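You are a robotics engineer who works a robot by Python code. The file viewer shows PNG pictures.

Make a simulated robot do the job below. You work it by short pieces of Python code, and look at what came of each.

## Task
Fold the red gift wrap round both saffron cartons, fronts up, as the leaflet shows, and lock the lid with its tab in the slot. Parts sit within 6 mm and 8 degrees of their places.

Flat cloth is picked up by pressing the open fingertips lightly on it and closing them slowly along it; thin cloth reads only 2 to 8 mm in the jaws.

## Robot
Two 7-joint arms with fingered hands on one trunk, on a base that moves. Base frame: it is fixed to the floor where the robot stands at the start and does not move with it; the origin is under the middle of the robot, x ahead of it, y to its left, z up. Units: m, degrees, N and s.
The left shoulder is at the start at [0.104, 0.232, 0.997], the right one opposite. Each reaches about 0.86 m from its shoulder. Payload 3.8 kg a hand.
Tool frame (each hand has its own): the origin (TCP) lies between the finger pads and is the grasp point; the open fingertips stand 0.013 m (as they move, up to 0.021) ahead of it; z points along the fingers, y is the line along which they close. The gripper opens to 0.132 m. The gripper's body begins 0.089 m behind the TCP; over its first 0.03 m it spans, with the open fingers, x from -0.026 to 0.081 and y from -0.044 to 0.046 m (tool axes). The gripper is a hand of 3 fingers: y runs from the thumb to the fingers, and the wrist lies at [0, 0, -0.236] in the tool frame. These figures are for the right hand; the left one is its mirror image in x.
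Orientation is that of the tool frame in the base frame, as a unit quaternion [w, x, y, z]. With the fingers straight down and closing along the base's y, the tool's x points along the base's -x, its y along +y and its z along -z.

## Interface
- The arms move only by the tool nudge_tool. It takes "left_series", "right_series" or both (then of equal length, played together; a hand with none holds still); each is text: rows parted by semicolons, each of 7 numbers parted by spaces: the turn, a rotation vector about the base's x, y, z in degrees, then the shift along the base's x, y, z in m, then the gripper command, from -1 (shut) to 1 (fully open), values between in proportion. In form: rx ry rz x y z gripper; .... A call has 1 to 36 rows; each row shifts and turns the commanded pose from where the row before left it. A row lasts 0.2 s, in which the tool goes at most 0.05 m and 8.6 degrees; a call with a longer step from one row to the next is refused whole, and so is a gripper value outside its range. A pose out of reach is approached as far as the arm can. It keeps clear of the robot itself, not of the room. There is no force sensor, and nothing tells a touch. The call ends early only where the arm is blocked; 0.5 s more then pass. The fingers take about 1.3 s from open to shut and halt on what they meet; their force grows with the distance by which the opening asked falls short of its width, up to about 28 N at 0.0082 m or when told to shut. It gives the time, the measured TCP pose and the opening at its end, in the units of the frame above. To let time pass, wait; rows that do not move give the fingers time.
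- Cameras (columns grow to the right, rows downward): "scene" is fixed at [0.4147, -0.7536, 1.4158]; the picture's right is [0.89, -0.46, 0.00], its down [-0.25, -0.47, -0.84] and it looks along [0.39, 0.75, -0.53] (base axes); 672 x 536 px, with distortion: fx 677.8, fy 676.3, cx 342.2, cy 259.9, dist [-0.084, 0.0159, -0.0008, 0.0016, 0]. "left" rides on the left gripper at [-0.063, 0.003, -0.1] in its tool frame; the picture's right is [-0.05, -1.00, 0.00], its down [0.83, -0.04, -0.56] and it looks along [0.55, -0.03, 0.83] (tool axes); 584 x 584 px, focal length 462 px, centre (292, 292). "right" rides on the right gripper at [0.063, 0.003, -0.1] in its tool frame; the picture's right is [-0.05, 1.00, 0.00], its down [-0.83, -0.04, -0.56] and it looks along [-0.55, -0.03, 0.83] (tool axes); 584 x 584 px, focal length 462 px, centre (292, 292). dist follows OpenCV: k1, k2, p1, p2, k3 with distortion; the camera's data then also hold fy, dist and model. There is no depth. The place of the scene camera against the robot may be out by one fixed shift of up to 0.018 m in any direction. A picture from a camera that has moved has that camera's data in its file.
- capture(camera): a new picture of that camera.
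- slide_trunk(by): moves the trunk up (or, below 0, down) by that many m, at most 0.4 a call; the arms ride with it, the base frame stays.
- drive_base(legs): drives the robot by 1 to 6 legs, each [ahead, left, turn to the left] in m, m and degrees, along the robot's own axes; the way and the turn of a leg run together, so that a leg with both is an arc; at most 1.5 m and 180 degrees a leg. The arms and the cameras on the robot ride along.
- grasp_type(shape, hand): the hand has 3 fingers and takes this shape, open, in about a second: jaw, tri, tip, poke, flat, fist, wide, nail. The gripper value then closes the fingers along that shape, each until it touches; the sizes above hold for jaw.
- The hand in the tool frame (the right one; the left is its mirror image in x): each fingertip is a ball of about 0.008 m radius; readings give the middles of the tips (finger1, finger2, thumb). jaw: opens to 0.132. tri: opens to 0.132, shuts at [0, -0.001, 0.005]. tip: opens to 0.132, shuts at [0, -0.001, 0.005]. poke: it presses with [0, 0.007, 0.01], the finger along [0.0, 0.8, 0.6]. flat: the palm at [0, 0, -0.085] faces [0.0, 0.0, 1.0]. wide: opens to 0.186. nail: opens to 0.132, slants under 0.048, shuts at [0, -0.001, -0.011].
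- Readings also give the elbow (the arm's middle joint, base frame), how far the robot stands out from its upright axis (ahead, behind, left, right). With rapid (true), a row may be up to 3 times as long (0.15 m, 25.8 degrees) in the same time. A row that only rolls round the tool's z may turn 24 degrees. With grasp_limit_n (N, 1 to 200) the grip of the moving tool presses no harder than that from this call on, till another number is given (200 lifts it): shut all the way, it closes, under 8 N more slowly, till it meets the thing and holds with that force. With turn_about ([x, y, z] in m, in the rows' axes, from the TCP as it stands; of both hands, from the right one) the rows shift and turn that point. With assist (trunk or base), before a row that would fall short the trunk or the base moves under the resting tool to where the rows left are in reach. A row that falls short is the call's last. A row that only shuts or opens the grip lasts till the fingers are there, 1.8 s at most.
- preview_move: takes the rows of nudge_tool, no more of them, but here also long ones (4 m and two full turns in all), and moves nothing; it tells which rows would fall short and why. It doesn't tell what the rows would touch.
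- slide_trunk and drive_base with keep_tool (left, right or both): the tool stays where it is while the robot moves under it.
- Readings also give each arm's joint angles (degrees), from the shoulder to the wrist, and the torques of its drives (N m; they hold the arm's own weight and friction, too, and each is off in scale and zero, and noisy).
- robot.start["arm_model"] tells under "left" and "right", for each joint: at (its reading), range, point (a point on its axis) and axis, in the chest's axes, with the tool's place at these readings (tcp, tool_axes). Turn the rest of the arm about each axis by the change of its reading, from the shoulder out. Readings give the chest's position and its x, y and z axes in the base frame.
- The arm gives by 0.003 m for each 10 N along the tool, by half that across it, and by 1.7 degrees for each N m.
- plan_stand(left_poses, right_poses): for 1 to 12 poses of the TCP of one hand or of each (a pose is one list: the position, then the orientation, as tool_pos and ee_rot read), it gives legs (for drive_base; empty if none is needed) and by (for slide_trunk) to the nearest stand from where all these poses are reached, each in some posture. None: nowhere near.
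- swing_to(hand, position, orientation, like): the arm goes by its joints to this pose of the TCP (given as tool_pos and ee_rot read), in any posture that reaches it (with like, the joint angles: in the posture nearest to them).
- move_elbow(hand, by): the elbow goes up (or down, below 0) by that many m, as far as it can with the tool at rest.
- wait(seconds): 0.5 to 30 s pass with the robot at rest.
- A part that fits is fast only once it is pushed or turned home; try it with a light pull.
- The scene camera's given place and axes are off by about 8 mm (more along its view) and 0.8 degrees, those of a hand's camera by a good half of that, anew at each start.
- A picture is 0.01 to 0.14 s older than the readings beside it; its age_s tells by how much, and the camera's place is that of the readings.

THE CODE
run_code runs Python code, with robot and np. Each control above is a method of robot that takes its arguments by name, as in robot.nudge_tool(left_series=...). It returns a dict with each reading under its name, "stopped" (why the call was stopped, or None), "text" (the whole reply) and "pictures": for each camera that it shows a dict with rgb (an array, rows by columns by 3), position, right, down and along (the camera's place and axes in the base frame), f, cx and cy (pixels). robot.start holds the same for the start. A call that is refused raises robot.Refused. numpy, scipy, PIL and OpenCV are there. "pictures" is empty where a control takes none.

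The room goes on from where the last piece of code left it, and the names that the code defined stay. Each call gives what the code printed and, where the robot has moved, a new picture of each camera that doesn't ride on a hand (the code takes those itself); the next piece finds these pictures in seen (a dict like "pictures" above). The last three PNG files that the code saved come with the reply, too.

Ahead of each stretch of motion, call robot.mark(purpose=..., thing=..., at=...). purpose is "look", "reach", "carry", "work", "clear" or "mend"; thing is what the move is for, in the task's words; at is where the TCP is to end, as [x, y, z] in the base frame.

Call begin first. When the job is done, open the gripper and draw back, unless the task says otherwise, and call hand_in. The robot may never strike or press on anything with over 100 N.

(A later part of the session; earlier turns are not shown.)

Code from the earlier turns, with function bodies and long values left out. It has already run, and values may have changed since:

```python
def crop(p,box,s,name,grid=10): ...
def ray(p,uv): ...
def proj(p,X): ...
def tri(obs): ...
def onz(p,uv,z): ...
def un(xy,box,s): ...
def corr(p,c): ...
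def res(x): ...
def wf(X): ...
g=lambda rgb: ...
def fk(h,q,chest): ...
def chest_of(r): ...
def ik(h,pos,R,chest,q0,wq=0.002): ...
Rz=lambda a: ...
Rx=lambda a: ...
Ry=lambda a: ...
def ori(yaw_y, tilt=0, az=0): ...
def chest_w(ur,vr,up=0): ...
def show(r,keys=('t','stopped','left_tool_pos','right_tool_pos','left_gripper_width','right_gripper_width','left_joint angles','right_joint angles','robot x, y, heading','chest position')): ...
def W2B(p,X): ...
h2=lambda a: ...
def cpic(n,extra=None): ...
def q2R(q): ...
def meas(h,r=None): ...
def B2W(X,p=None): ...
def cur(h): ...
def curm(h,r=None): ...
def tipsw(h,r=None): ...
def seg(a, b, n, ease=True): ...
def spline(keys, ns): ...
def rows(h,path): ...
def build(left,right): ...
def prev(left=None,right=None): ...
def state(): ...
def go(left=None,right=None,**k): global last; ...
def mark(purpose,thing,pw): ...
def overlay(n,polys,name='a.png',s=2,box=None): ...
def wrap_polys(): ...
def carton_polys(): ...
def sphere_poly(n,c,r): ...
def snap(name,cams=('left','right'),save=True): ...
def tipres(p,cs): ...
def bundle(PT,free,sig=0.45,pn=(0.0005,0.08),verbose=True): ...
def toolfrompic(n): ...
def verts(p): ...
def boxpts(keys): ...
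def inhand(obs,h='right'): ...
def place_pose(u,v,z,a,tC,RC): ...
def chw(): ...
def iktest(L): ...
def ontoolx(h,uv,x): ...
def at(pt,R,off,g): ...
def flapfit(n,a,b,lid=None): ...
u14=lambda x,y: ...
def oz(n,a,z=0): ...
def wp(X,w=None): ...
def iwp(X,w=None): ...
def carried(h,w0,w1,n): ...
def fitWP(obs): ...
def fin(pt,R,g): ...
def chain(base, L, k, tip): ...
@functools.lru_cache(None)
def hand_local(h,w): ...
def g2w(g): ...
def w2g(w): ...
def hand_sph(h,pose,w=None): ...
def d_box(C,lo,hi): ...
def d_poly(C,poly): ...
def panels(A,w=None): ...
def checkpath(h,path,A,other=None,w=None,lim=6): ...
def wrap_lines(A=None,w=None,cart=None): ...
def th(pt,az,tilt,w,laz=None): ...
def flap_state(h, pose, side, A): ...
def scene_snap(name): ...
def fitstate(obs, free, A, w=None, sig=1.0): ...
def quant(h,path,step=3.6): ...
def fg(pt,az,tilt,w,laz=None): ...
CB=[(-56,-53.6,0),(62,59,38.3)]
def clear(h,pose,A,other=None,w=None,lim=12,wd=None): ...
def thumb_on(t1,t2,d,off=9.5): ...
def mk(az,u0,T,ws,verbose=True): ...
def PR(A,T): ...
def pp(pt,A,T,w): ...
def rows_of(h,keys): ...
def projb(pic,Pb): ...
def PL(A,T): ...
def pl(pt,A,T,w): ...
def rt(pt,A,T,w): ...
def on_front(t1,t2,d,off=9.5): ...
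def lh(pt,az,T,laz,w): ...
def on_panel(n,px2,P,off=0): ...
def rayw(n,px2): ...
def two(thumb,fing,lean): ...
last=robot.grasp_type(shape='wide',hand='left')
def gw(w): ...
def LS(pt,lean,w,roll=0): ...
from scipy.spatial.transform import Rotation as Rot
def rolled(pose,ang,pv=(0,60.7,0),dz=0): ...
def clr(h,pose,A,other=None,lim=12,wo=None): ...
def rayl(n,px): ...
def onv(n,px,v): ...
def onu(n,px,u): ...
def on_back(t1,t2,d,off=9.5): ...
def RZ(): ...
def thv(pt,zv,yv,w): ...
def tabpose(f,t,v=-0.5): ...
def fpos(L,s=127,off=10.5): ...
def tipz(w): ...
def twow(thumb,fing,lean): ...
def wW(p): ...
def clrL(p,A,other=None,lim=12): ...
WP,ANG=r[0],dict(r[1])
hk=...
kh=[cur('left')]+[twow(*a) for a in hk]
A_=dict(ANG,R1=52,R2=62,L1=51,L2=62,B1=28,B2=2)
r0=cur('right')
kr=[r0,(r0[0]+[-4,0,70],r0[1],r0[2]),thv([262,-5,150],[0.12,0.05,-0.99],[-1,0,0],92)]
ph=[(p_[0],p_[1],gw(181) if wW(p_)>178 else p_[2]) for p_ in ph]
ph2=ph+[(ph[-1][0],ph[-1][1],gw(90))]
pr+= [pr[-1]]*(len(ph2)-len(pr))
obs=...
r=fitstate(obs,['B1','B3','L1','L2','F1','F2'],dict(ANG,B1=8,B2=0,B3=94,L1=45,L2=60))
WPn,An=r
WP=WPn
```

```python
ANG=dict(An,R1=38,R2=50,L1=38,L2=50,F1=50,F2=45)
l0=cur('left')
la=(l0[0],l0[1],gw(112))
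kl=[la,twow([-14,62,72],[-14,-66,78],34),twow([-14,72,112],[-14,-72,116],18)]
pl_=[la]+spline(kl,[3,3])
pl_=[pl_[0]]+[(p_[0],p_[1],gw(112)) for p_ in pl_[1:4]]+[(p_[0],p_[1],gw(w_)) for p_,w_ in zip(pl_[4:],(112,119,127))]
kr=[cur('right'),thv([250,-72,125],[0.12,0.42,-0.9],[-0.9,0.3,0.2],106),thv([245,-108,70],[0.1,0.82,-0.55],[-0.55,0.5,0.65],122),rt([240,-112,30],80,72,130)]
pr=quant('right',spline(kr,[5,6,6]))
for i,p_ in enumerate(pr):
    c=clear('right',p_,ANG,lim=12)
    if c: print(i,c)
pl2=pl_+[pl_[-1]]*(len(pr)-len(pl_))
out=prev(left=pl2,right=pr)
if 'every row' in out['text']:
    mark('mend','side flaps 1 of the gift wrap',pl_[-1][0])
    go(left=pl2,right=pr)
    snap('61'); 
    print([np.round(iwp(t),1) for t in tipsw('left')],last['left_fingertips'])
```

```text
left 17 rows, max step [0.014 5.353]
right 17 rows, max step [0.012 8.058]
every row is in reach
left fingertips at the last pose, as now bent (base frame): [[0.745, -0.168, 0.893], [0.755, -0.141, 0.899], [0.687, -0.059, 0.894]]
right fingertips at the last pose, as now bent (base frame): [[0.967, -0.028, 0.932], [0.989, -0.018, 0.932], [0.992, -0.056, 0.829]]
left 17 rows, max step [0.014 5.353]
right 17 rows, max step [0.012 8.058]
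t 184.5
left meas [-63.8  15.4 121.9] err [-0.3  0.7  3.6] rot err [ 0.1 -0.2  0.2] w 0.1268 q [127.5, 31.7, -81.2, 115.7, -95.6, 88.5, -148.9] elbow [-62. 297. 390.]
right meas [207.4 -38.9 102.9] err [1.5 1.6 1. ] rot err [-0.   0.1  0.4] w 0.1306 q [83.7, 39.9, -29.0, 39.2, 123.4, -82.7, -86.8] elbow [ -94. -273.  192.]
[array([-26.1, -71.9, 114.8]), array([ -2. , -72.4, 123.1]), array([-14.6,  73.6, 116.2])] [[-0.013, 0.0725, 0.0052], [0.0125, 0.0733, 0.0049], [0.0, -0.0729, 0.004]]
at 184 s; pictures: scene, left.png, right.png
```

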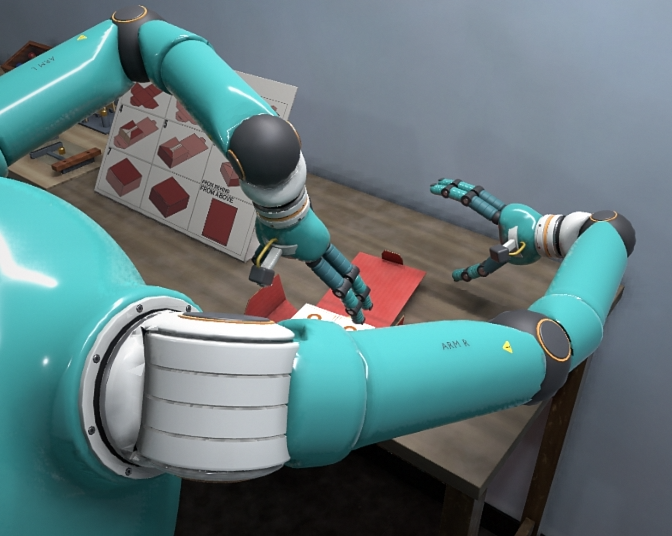

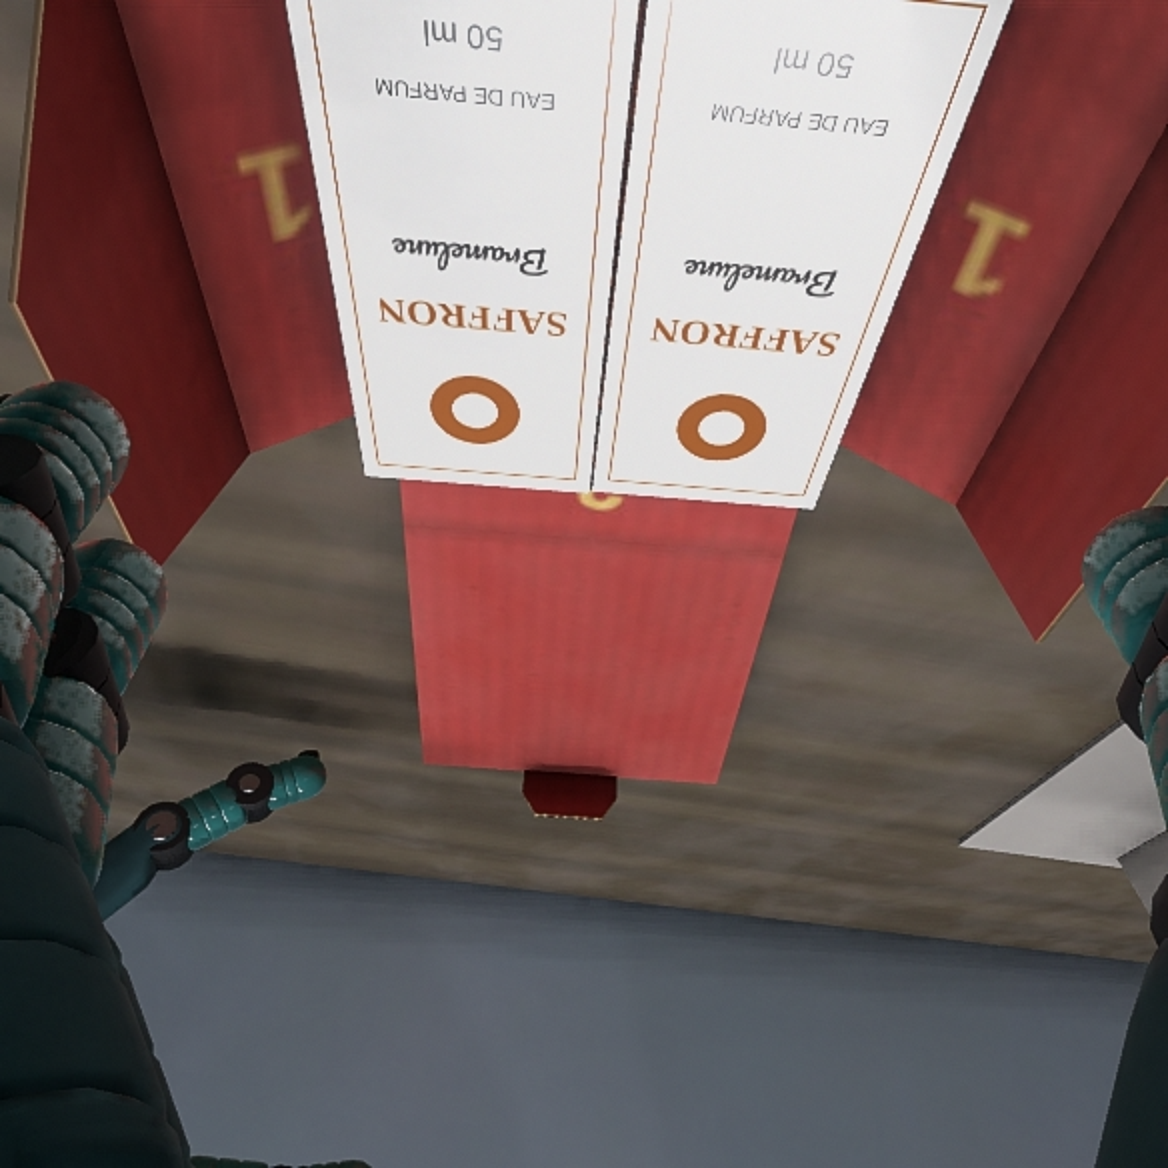

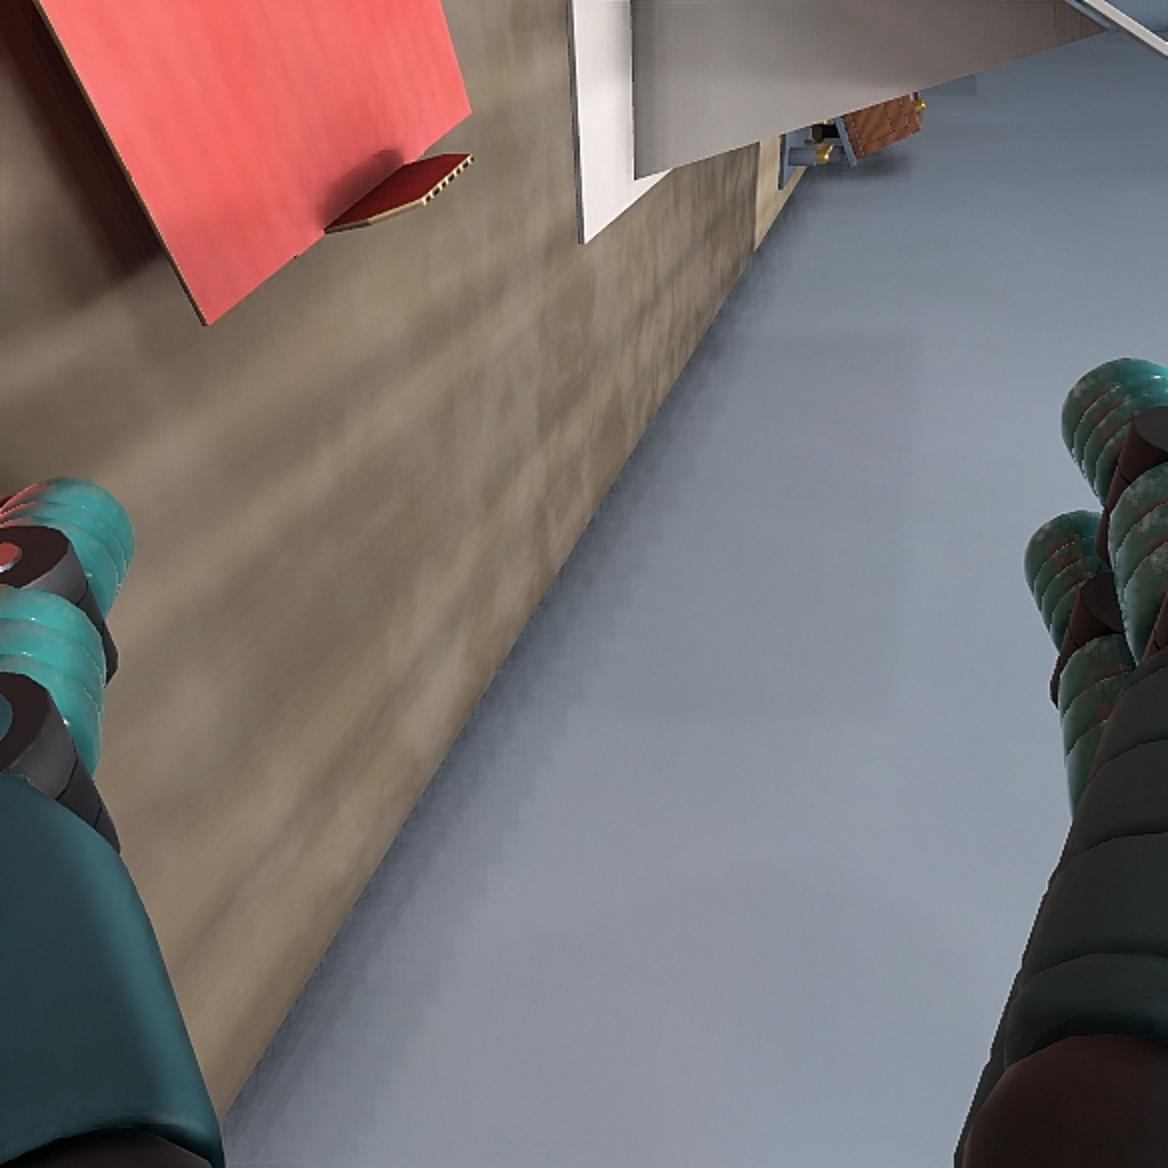

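```python
obs=[('right61','B2',3,(207,325)),('right61','B2',2,(471,112)),('right61','B3',3,(425,202)),('right61','B3',2,(472,157)),
     ('left61','B2',3,(424,764)),('left61','B2',2,(718,783)),('left61','L2',2,(1039,641)),('left61','L2',1,(957,505)),('left61','R2',1,(250,453)),('left61','R2',3,(13,302)),('left61','B3',3,(535,816)),('left61','B3',2,(604,819))]
r=fitstate(obs,['B1','B2','B3','L1','L2','R1','R2'],dict(ANG,B1=8,B2=0,B3=94,L1=45,L2=60,R1=45,R2=60))
WP,ANG=r[0],dict(r[1]); y=WP[2]
for n_,p_ in [('seam',(592,490)),('Lcorner',(815,509)),('Rcorner',(365,476)),('seamF',(642,0)),('Redge',(285,0)),('Ledge',(1012,0))]: print(n_,np.round(iwp(oz('left61',p_,38.3)),1))
for k_ in ('L2','R2','B2'): print(k_,np.round([iwp(p) for p in panels(ANG)[k_]],1).tolist())
```

```text
WP [-50.   18.6   7.5] {'B1': 8.6, 'B2': 0.0, 'B3': 92.7, 'L1': 37.9, 'L2': 46.4, 'R1': 39.6, 'R2': 42.9} res [-0.  -0.  -0.2  0.2 -0.5 -0.3  0.7  0.1 -0.1 -0.5  0.3 -0.   0.   0.6  0.5 -0.4 -0.5  0.3 -0.   0.1  0.6 -0.1 -0.6  0.6]
seam [56.5 -3.9 38.3]
Lcorner [57.3 51.6 38.3]
Rcorner [ 57.5 -59.6  38.3]
seamF [-51.5  -3.7  38.3]
Redge [-47.2 -59.1  38.3]
Ledge [-56.   52.2  38.3]
L2 [[-65.7, 93.6, 26.0], [65.7, 93.6, 26.0], [57.7, 98.5, 75.4], [-13.8, 98.5, 75.4]]
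R2 [[-65.7, -92.8, 26.9], [65.7, -92.8, 26.9], [57.7, -99.3, 76.2], [-13.8, -99.3, 76.2]]
B2 [[111.7, -60.2, 7.0], [111.7, 60.2, 7.0], [236.1, 60.2, 25.8], [236.1, -60.2, 25.8]]
at 184 s; pictures: none, as the robot has not moved
```

```python
print('L2-1',np.round(iwp(oz('left61',(957,505),26.0)),1),'R2-1',np.round(iwp(oz('left61',(250,453),26.9)),1))
print('R2-3',np.round(iwp(oz('left61',(13,302),76.2)),1),'L2-2',np.round(iwp(oz('left61',(1039,641),75.4)),1))
print('B2 crease',np.round(iwp(oz('left61',(405,525),7.5)),1),np.round(iwp(oz('left61',(783,554),7.5)),1))
print('B2 ends',np.round(iwp(oz('left61',(424,764),26.3)),1),np.round(iwp(oz('left61',(718,783),26.3)),1))
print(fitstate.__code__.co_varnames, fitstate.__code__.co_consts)
from scipy.optimize import least_squares
def camfit(n,wpts,cpts,A,x0=(0,0,0,0,0,0),extra=None,free=()):
    """free 6-dof camera correction (weak prior) from wrap corners, then carton points on z=38.3"""
    pic=cpic(n); o0,_=rayl(n,(584,584))
    rays={p:rayl(n,p)[1] for _,_,p in wpts}
    def res(x):
        Rr=Rot.from_rotvec(np.radians(x[3:6])).as_matrix(); AA=dict(A); AA.update({k:x[6+i] for i,k in enumerate(free)}); P=panels(AA); out=[]
        for k,i,p in wpts:
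            X=iwp(P[k][i])-(o0+x[:3]); d=Rr@rays[p]; d/=np.linalg.norm(d)
            out+=list(np.cross(X/np.linalg.norm(X),d)*924)
        return np.r_[out,x[:3]/1.5,x[3:6]/0.4]
    s=least_squares(res,np.r_[np.zeros(6),[A[k] for k in free]]); x=s.x; Rr=Rot.from_rotvec(np.radians(x[3:6])).as_matrix()
    print('corr',np.round(x,2),'rms',np.round(np.sqrt(np.mean(s.fun[:-6]**2)),2))
    for nm,p in cpts:
        d=Rr@rayl(n,p)[1]; o=o0+x[:3]; print(nm,np.round(o+d*(38.3-o[2])/d[2],1))
    return x
wpts=[(o[1],o[2],o[3]) for o in obs if o[0]=='left61']
camfit('left61',wpts,[('seam',(592,490)),('Lcorner',(815,509)),('Rcorner',(365,476)),('seamF',(642,0))],ANG,free=('L1','L2','R1','R2','B1'))
```

```text
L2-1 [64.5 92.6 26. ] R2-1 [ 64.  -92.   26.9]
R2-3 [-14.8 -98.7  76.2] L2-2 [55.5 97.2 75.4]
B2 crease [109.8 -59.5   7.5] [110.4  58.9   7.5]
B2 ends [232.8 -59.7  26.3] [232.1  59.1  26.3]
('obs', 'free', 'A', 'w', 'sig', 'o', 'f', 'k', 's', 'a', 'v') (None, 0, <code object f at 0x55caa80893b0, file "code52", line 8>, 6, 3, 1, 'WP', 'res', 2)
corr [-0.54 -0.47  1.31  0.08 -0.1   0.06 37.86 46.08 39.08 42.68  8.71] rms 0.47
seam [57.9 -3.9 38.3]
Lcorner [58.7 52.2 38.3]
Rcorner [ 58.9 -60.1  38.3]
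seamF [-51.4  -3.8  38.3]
at 184 s; pictures: none, as the robot has not moved
```

```python
ANG.update(L1=37.9,L2=46.1,R1=39.1,R2=42.7)
ka=twow([0,68.5,23],[0,-76.5,23],16); ka=(ka[0],ka[1],cur('left')[2])
print(clrL(ka,ANG,lim=14))
pa=seg(cur('left'),ka,5)+[(ka[0],ka[1],gw(90))]
mark('mend','saffron cartons',ka[0])
go(left=pa,grasp_limit_n=16)
snap('62',cams=('left',))
print([np.round(iwp(t),1) for t in tipsw('left')],last['left_fingertips'])
```

```text
{'table': (11.4, 'finger'), 'cartons': (-0.9, 'thumb'), 'L1': (4.4, 'thumb'), 'R1': (-3.7, 'finger'), 'R2': (7.9, 'finger')}
left 6 rows, max step [0.023 0.664]
t 191.1
left meas [-50.6  14.2  28. ] err [ 0.1 -0.2  0.7] rot err [-0.2 -0.1  0.2] w 0.1064 q [118.9, 27.9, -89.1, 111.1, -105.3, 82.8, -150.8] elbow [-52. 289. 331.]
right meas [207.5 -38.8 102.7] err [1.5 1.7 0.8] rot err [-0.   0.1  0.4] w 0.1306 q [83.7, 39.9, -29.0, 39.3, 123.4, -82.7, -86.9] elbow [ -96. -275.  188.]
[array([-11.7, -65.8,  19.6]), array([ 11.8, -65.4,  26.6]), array([ 0.1, 59.7, 24.1])] [[-0.0127, 0.0615, 0.0053], [0.0118, 0.0612, 0.0051], [0.0004, -0.0639, 0.004]]
at 191 s; pictures: scene, left.png
```

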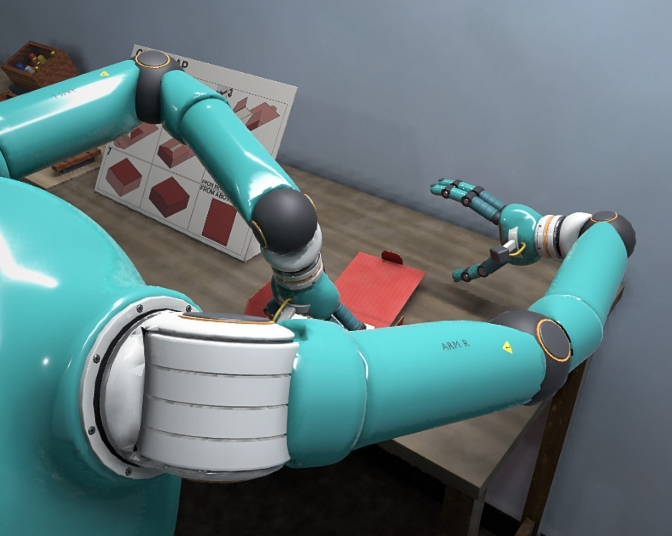

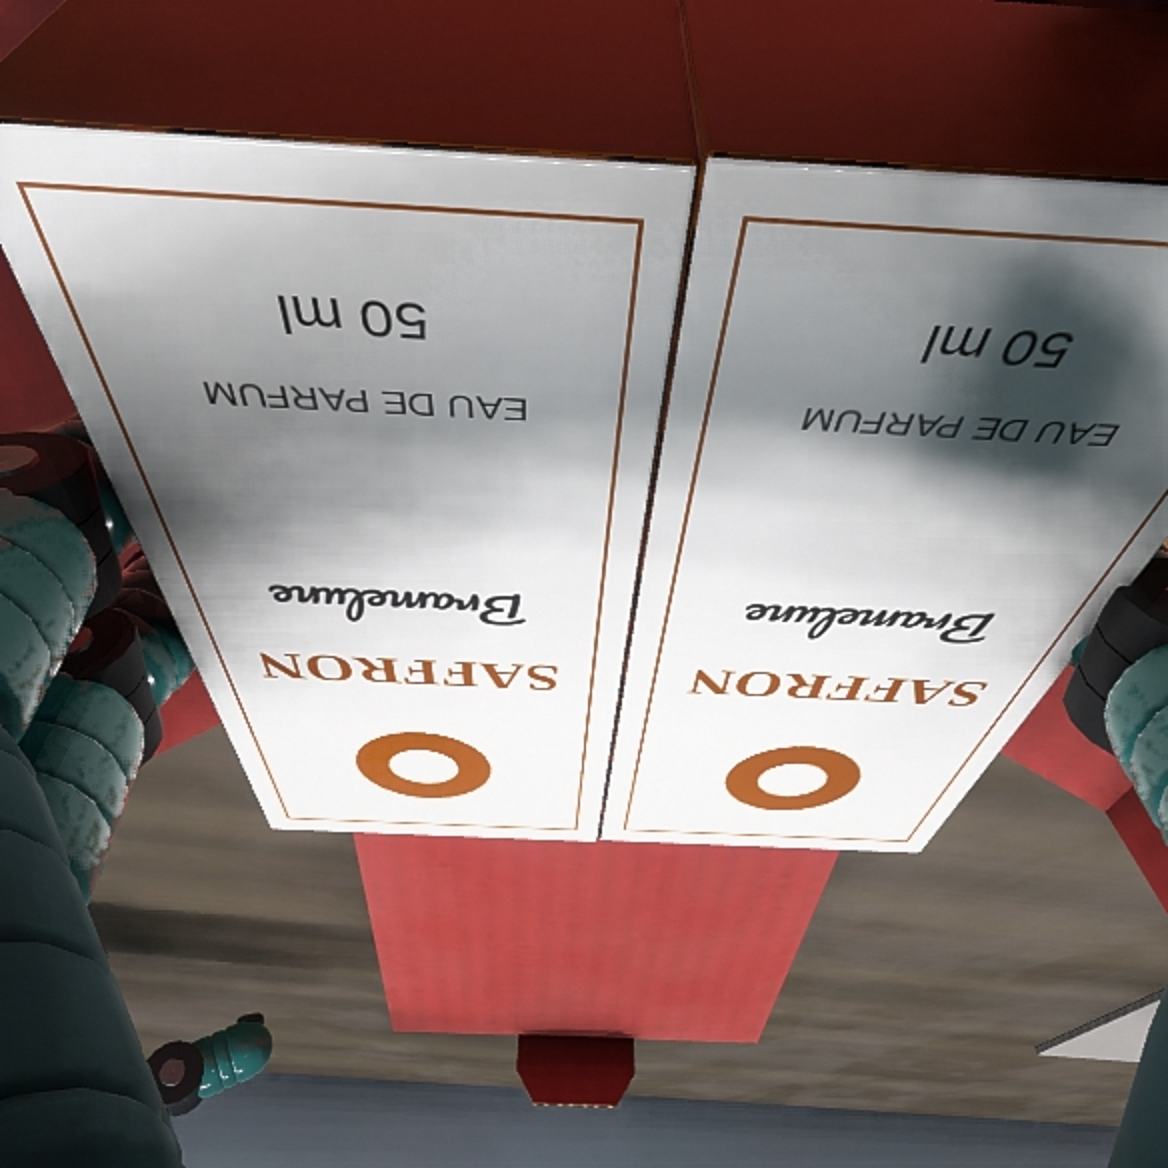

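```python
wpts=[('B2',3,(393,1030)),('B2',2,(758,1043)),('L2',1,(1106,812)),('B3',3,(533,1103)),('B3',2,(617,1106))]
camfit('left62',wpts,[('seamB',(599,840)),('Lcorner',(920,852)),('Rcorner',(272,828)),('RfrontL',(696,167)),('LfrontR',(708,157)),('Rfront',(0,124))],ANG,free=('L1',))
l0=cur('left'); dv=wp([0,1,0])-wp([0,0,0]); du=wp([1,0,0])-wp([0,0,0])
sh=du*4.3+dv*3.5
pm=[(l0[0]+[0,0,4],l0[1],l0[2]),(l0[0]+[0,0,4.5]+sh*0.5,l0[1],l0[2]),(l0[0]+[0,0,4]+sh,l0[1],l0[2]),(l0[0]+[0,0,0.3]+sh,l0[1],l0[2])]
mark('mend','saffron cartons',pm[-1][0])
go(left=pm)
snap('63')
```

```text
corr [-0.85  0.47  1.4  -0.1  -0.19  0.04 36.73] rms 0.52
seamB [58.4 -3.3 38.3]
Lcorner [58.2 52.8 38.3]
Rcorner [ 58.8 -59.6  38.3]
RfrontL [-59.6  -3.2  38.3]
LfrontR [-60.4  -2.5  38.3]
Rfront [-59.8 -54.7  38.3]
left 4 rows, max step [0.004 0.   ]
t 192.4
left meas [-45.8  20.6  29. ] err [1.1 2.1 1.4] rot err [-0.1 -0.3  0.2] w 0.1065 q [118.8, 28.9, -89.2, 111.3, -105.4, 82.6, -151.5] elbow [-50. 296. 330.]
right meas [207.6 -38.8 102.7] err [1.6 1.6 0.8] rot err [-0.   0.1  0.4] w 0.1306 q [83.7, 39.9, -29.0, 39.3, 123.3, -82.7, -86.9] elbow [ -96. -275.  188.]
at 193 s; pictures: scene, left.png, right.png
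```

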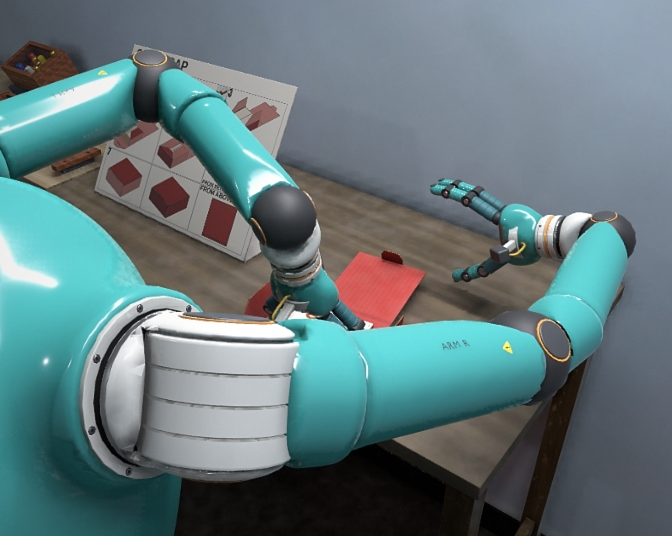

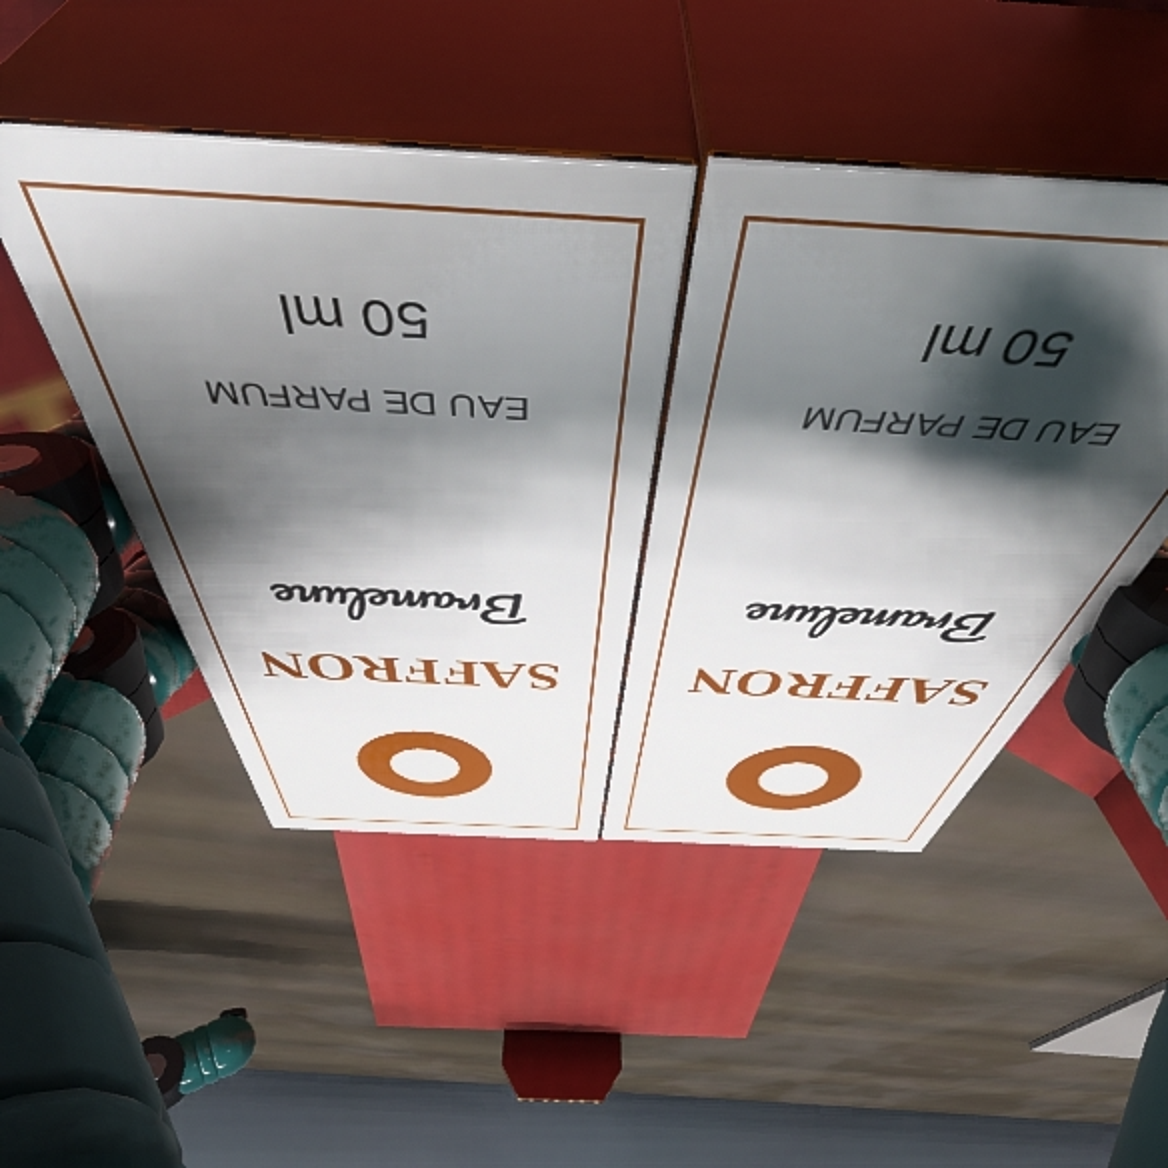

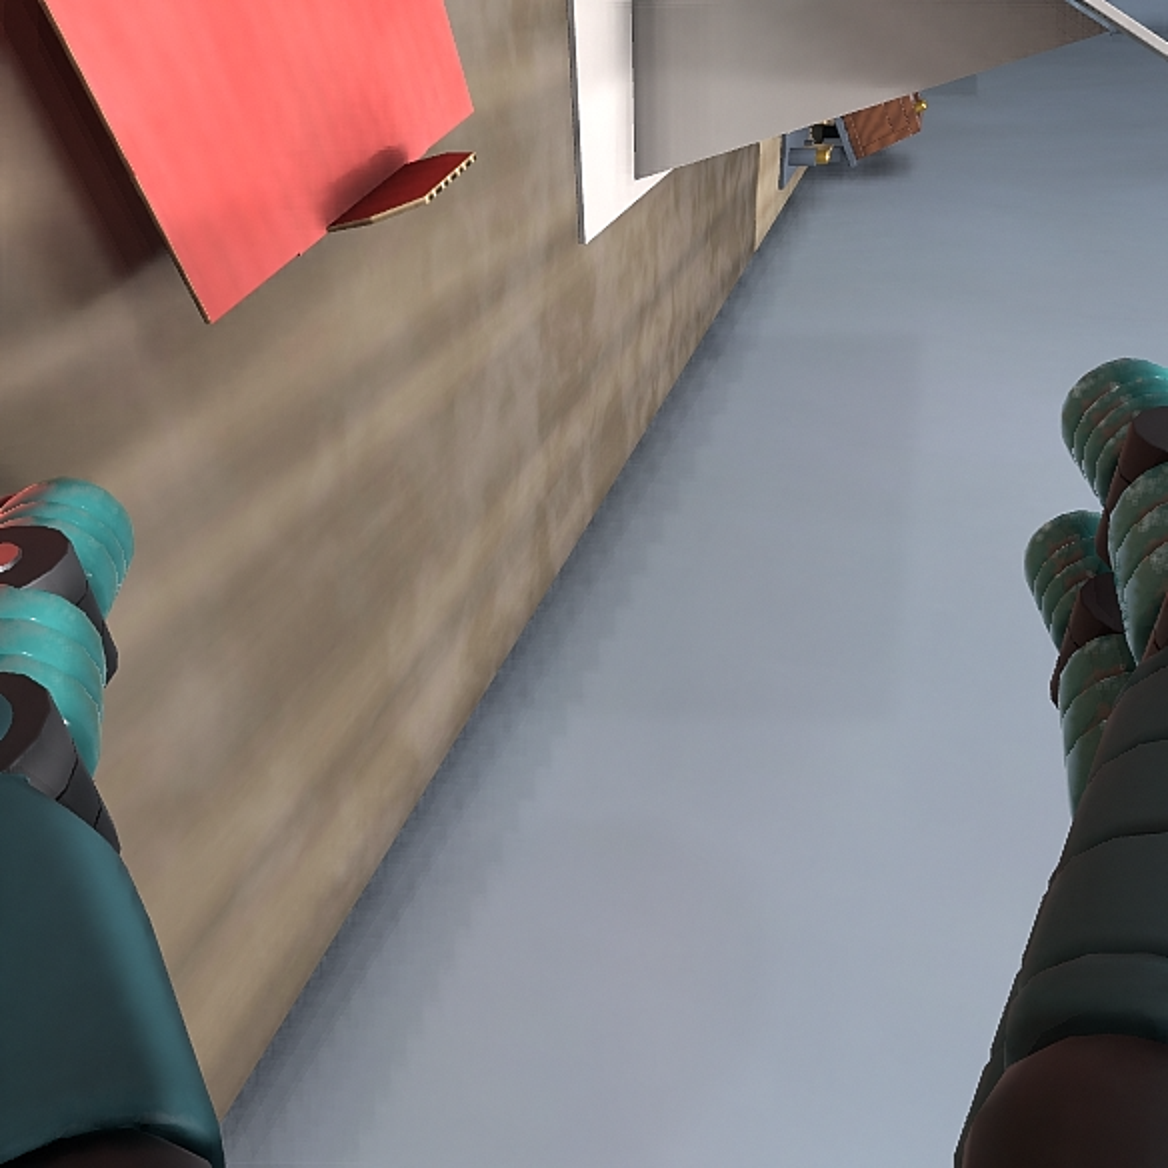

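```python
wpts=[('B2',3,(378,1024)),('B2',2,(749,1037)),('L2',1,(1095,798)),('B3',3,(518,1099)),('B3',2,(605,1102))]
camfit('left63',wpts,[('seamB',(600,840)),('Lcorner',(921,851)),('Rcorner',(274,827)),('RfrontL',(698,166)),('LfrontR',(709,156))],ANG,free=('L1',))
CB[:]=[(-55,-54,0),(64,58.5,38.3)]
l0=cur('left'); la=(l0[0],l0[1],gw(122))
hk=[([-22,73,108],[-22,-69,112],15),([-39,124,98],[-41,-76,118],13),([-41,116,20],[-41,-70,96],12),([-41,86,20],[-41,-102,90],12)]
kh=[la]+[twow(*a) for a in hk]
ph=[la]+spline(kh,[4,5,5,2])
for i in range(1,5): ph[i]=(ph[i][0],ph[i][1],gw(122))
ph=[(p_[0],p_[1],gw(184) if wW(p_)>180 else p_[2]) for p_ in ph]
print([round(wW(p_),1) for p_ in ph])
rest=spline([kh[-1],twow([-41,86,22],[-41,-112,55],12),twow([-41,86,24],[-41,-115,26],14),twow([-41,76,32],[-41,-84,35],27),twow([-41,68,35],[-41,-66,41.5],40)],[2,2,3,3])
for i,p_ in enumerate(ph+rest): 
    c={k:v for k,v in clrL(p_,ANG,lim=14).items() if k[0] in 'F'}
    if c: print(i,c)
out=prev(left=ph+rest)
```

```text
corr [ 0.2   0.4   0.99 -0.11 -0.14 -0.13 37.56] rms 0.48
seamB [64.6  1.7 38.3]
Lcorner [64.  57.8 38.3]
Rcorner [ 64.5 -54.5  38.3]
RfrontL [-53.8   2.1  38.3]
LfrontR [-54.6   2.8  38.3]
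[122.0, 122.0, 122.0, 122.0, 122.0, 132.1, 146.8, 163.9, 178.1, 184.0, 184.0, 184.0, 184.0, 184.0, 184.0, 184.0, 184.0]
left 27 rows, max step [0.033 5.489]
every row is in reach
left fingertips at the last pose, as now bent (base frame): [[0.72, -0.177, 0.815], [0.735, -0.166, 0.83], [0.659, -0.068, 0.817]]
at 195 s; pictures: scene
```

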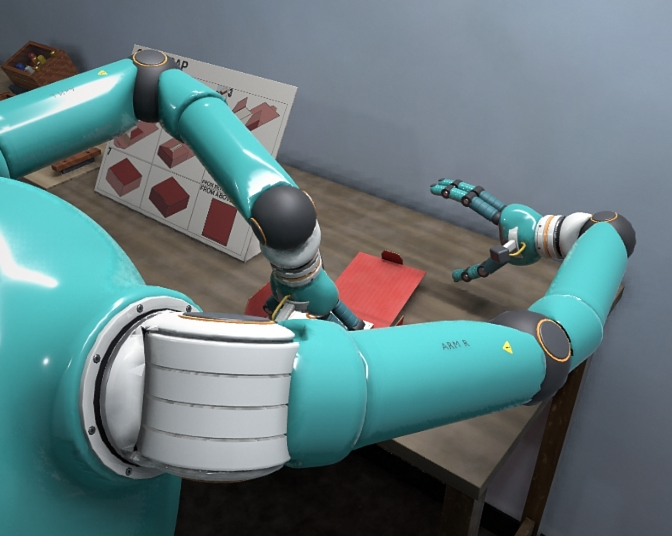

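```python
print(WP, ANG)
print(len(ph), len(rest))
state()
```

```text
[-49.9809  18.5674   7.4866] {'R1': 39.1, 'R2': 42.7, 'L1': 37.9, 'L2': 46.1, 'F1': 50, 'F2': 45, 'B1': 8.6, 'B2': 0.0, 'B3': 92.7}
17 10
left meas [-45.8  20.6  29. ] err [1.1 2.1 1.4] rot err [-0.1 -0.3  0.2] w 0.1065 q [118.8, 28.9, -89.2, 111.3, -105.4, 82.6, -151.5] elbow [-50. 296. 330.]
right meas [207.6 -38.8 102.7] err [1.6 1.6 0.8] rot err [-0.   0.1  0.4] w 0.1306 q [83.7, 39.9, -29.0, 39.3, 123.3, -82.7, -86.9] elbow [ -96. -275.  188.]
at 195 s; pictures: none, as the robot has not moved
```

```python
def tipsL(p):
    w_=wW(p); P_,R_=np.array(p[0]),p[1]
    t=P_+R_@np.array([0,-(w_/2+9),tipz(w_)]); f=P_+R_@np.array([0,(w_/2+8),tipz(w_)])
    return np.round(iwp(t),1),np.round(iwp(f),1),round(w_,1)
print('cur',tipsL(cur('left')))
for p in ph: print(tipsL(p))
print()
for p in rest: print(tipsL(p))
print([np.round(iwp(t),1) for t in tipsw('left')])
snap('64',('scene',))
```

```text
cur (array([ 4.3, 53.5, 23.3]), array([  4.3, -53.5,  23.3]), 90.0)
(array([ 4.3, 69.5, 23.3]), array([  4.3, -69.5,  23.3]), 122.0)
(array([-3.5, 70. , 54.9]), array([ -3.5, -69. ,  55.9]), 122.0)
(array([-10.7,  70.7,  82.2]), array([-10.7, -68.3,  84.1]), 122.0)
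(array([-16.9,  71.4, 101.2]), array([-16.9, -67.6, 104.1]), 122.0)
(array([-22.,  72., 108.]), array([-22. , -67. , 111.9]), 122.0)
(array([-26.1,  79.4, 105.7]), array([-26.4, -69.5, 112. ]), 132.1)
(array([-30.3,  91.9, 103.5]), array([-31. , -71.6, 112.8]), 146.8)
(array([-34.4, 106.7, 102.9]), array([-35.6, -73.8, 115.8]), 163.9)
(array([-37.7, 119.2, 102.1]), array([-39.3, -75.2, 118.8]), 178.1)
(array([-39. , 124.5,  97.9]), array([-41. , -75.5, 117.9]), 184.0)
(array([-39.4, 124.3,  83.8]), array([-41. , -74.2, 115.3]), 184.0)
(array([-39.7, 123.5,  66.1]), array([-40.9, -72.9, 109. ]), 184.0)
(array([-40.1, 121.9,  47.6]), array([-40.9, -71.6, 101.8]), 184.0)
(array([-40.6, 119.6,  31.3]), array([-41. , -70.5,  96.4]), 184.0)
(array([-41. , 116.5,  19.8]), array([-41. , -69.6,  95.9]), 184.0)
(array([-41.1, 106. ,  19.3]), array([-41.1, -81.3,  92.4]), 184.0)
(array([-41. ,  86.7,  20. ]), array([ -41. , -101.6,   90.1]), 184.0)

(array([-41.1,  86.4,  20.3]), array([ -41.1, -107.5,   72.1]), 183.7)
(array([-41. ,  86.5,  21.9]), array([ -41. , -111.5,   54.9]), 183.7)
(array([-40.9,  86.7,  21.1]), array([ -41. , -113.4,   38.6]), 183.9)
(array([-41. ,  86.5,  24. ]), array([ -41. , -114.5,   26. ]), 184.0)
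(array([-41.6,  84.8,  25. ]), array([ -41.6, -107.9,   27.4]), 175.7)
(array([-41.4,  80.5,  28.6]), array([-41.4, -94.8,  31.4]), 158.4)
(array([-41. ,  76.5,  32. ]), array([-41. , -83.5,  35. ]), 143.0)
(array([-40.8,  73.6,  33. ]), array([-40.7, -76.3,  37.3]), 133.0)
(array([-41.1,  70.9,  34.5]), array([-41. , -70.2,  40. ]), 124.2)
(array([-41. ,  68.5,  35. ]), array([-41. , -65.5,  41.5]), 117.2)
[array([ -6.1, -60.1,  20.5]), array([ 17.4, -59.7,  27.5]), array([ 5.7, 65.4, 25.1])]
at 197 s; pictures: scene.png
```

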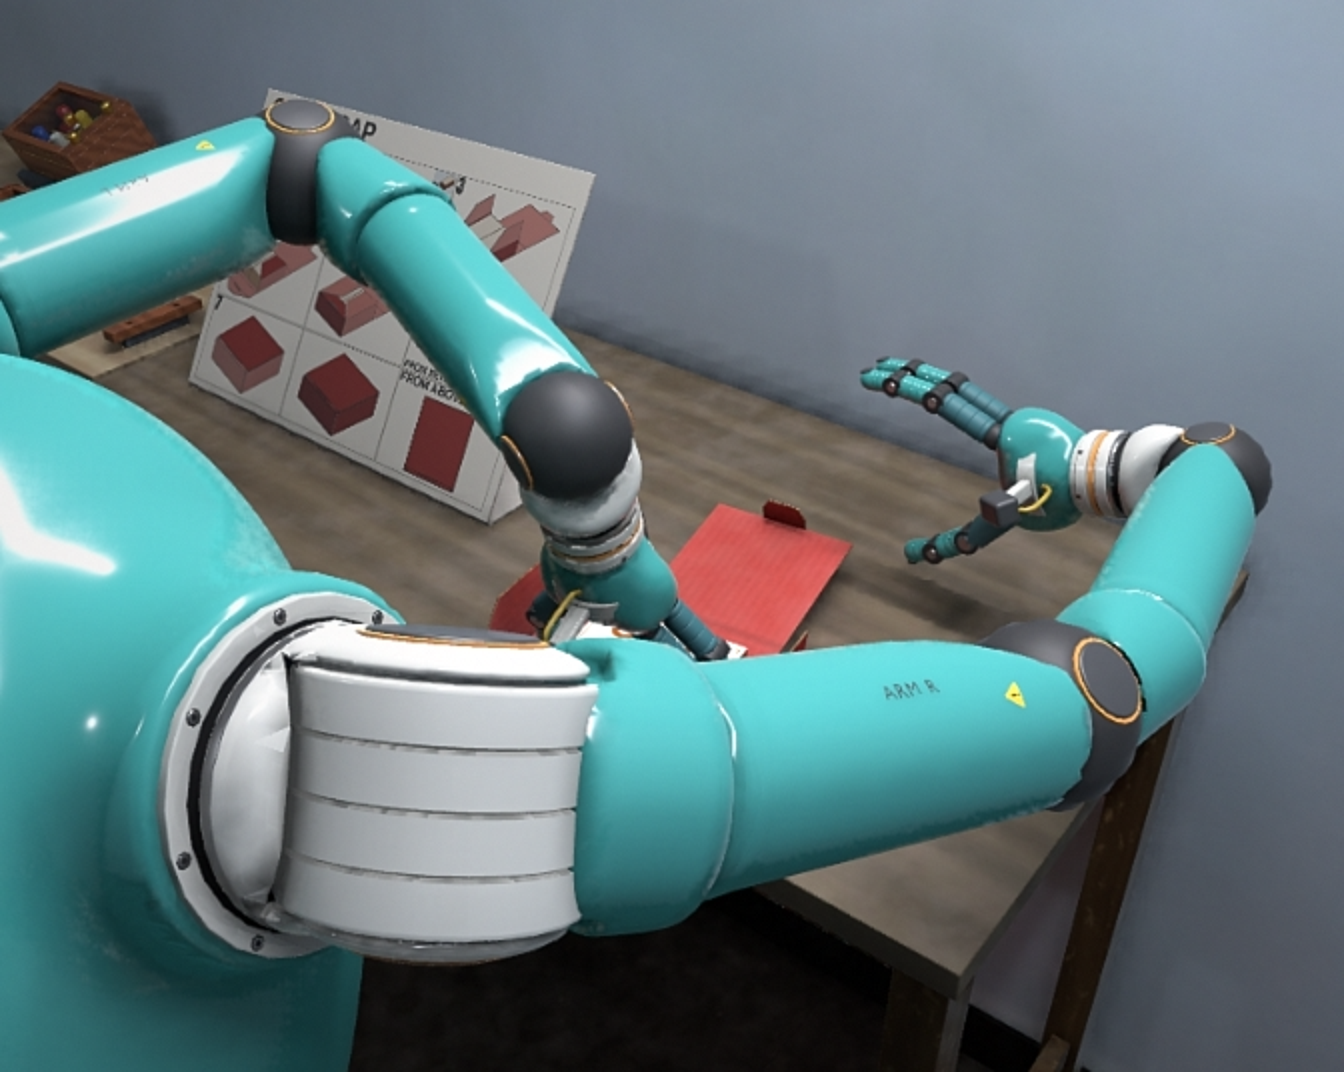

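```python
mark('reach','side flaps of the gift wrap',rest[3][0])
r=go(left=ph)
snap('65',('left','right'))
print([np.round(iwp(t),1) for t in tipsw('left')])
overlay('left65',wrap_lines(ANG),'a.png',s=2)
```

```text
left 17 rows, max step [0.033 3.305]
t 201.9
left meas [-86.5   0.5  44.7] err [-0.3 -0.7  1.6] rot err [ 0.1 -0.   0.4] w 0.1829 q [112.2, 37.9, -84.0, 127.4, -118.1, 72.5, -140.0] elbow [-52. 352. 314.]
right meas [207.6 -39.1 102.7] err [1.7 1.4 0.8] rot err [-0.   0.1  0.4] w 0.1306 q [84.2, 40.7, -31.1, 39.5, 125.4, -82.1, -87.1] elbow [ -95. -275.  190.]
[array([ -51.1, -103.4,   86.7]), array([ -29.4, -102.4,   91. ]), array([-41.7,  86.4,  23. ])]
at 202 s; pictures: scene, left.png, right.png, a.png
```

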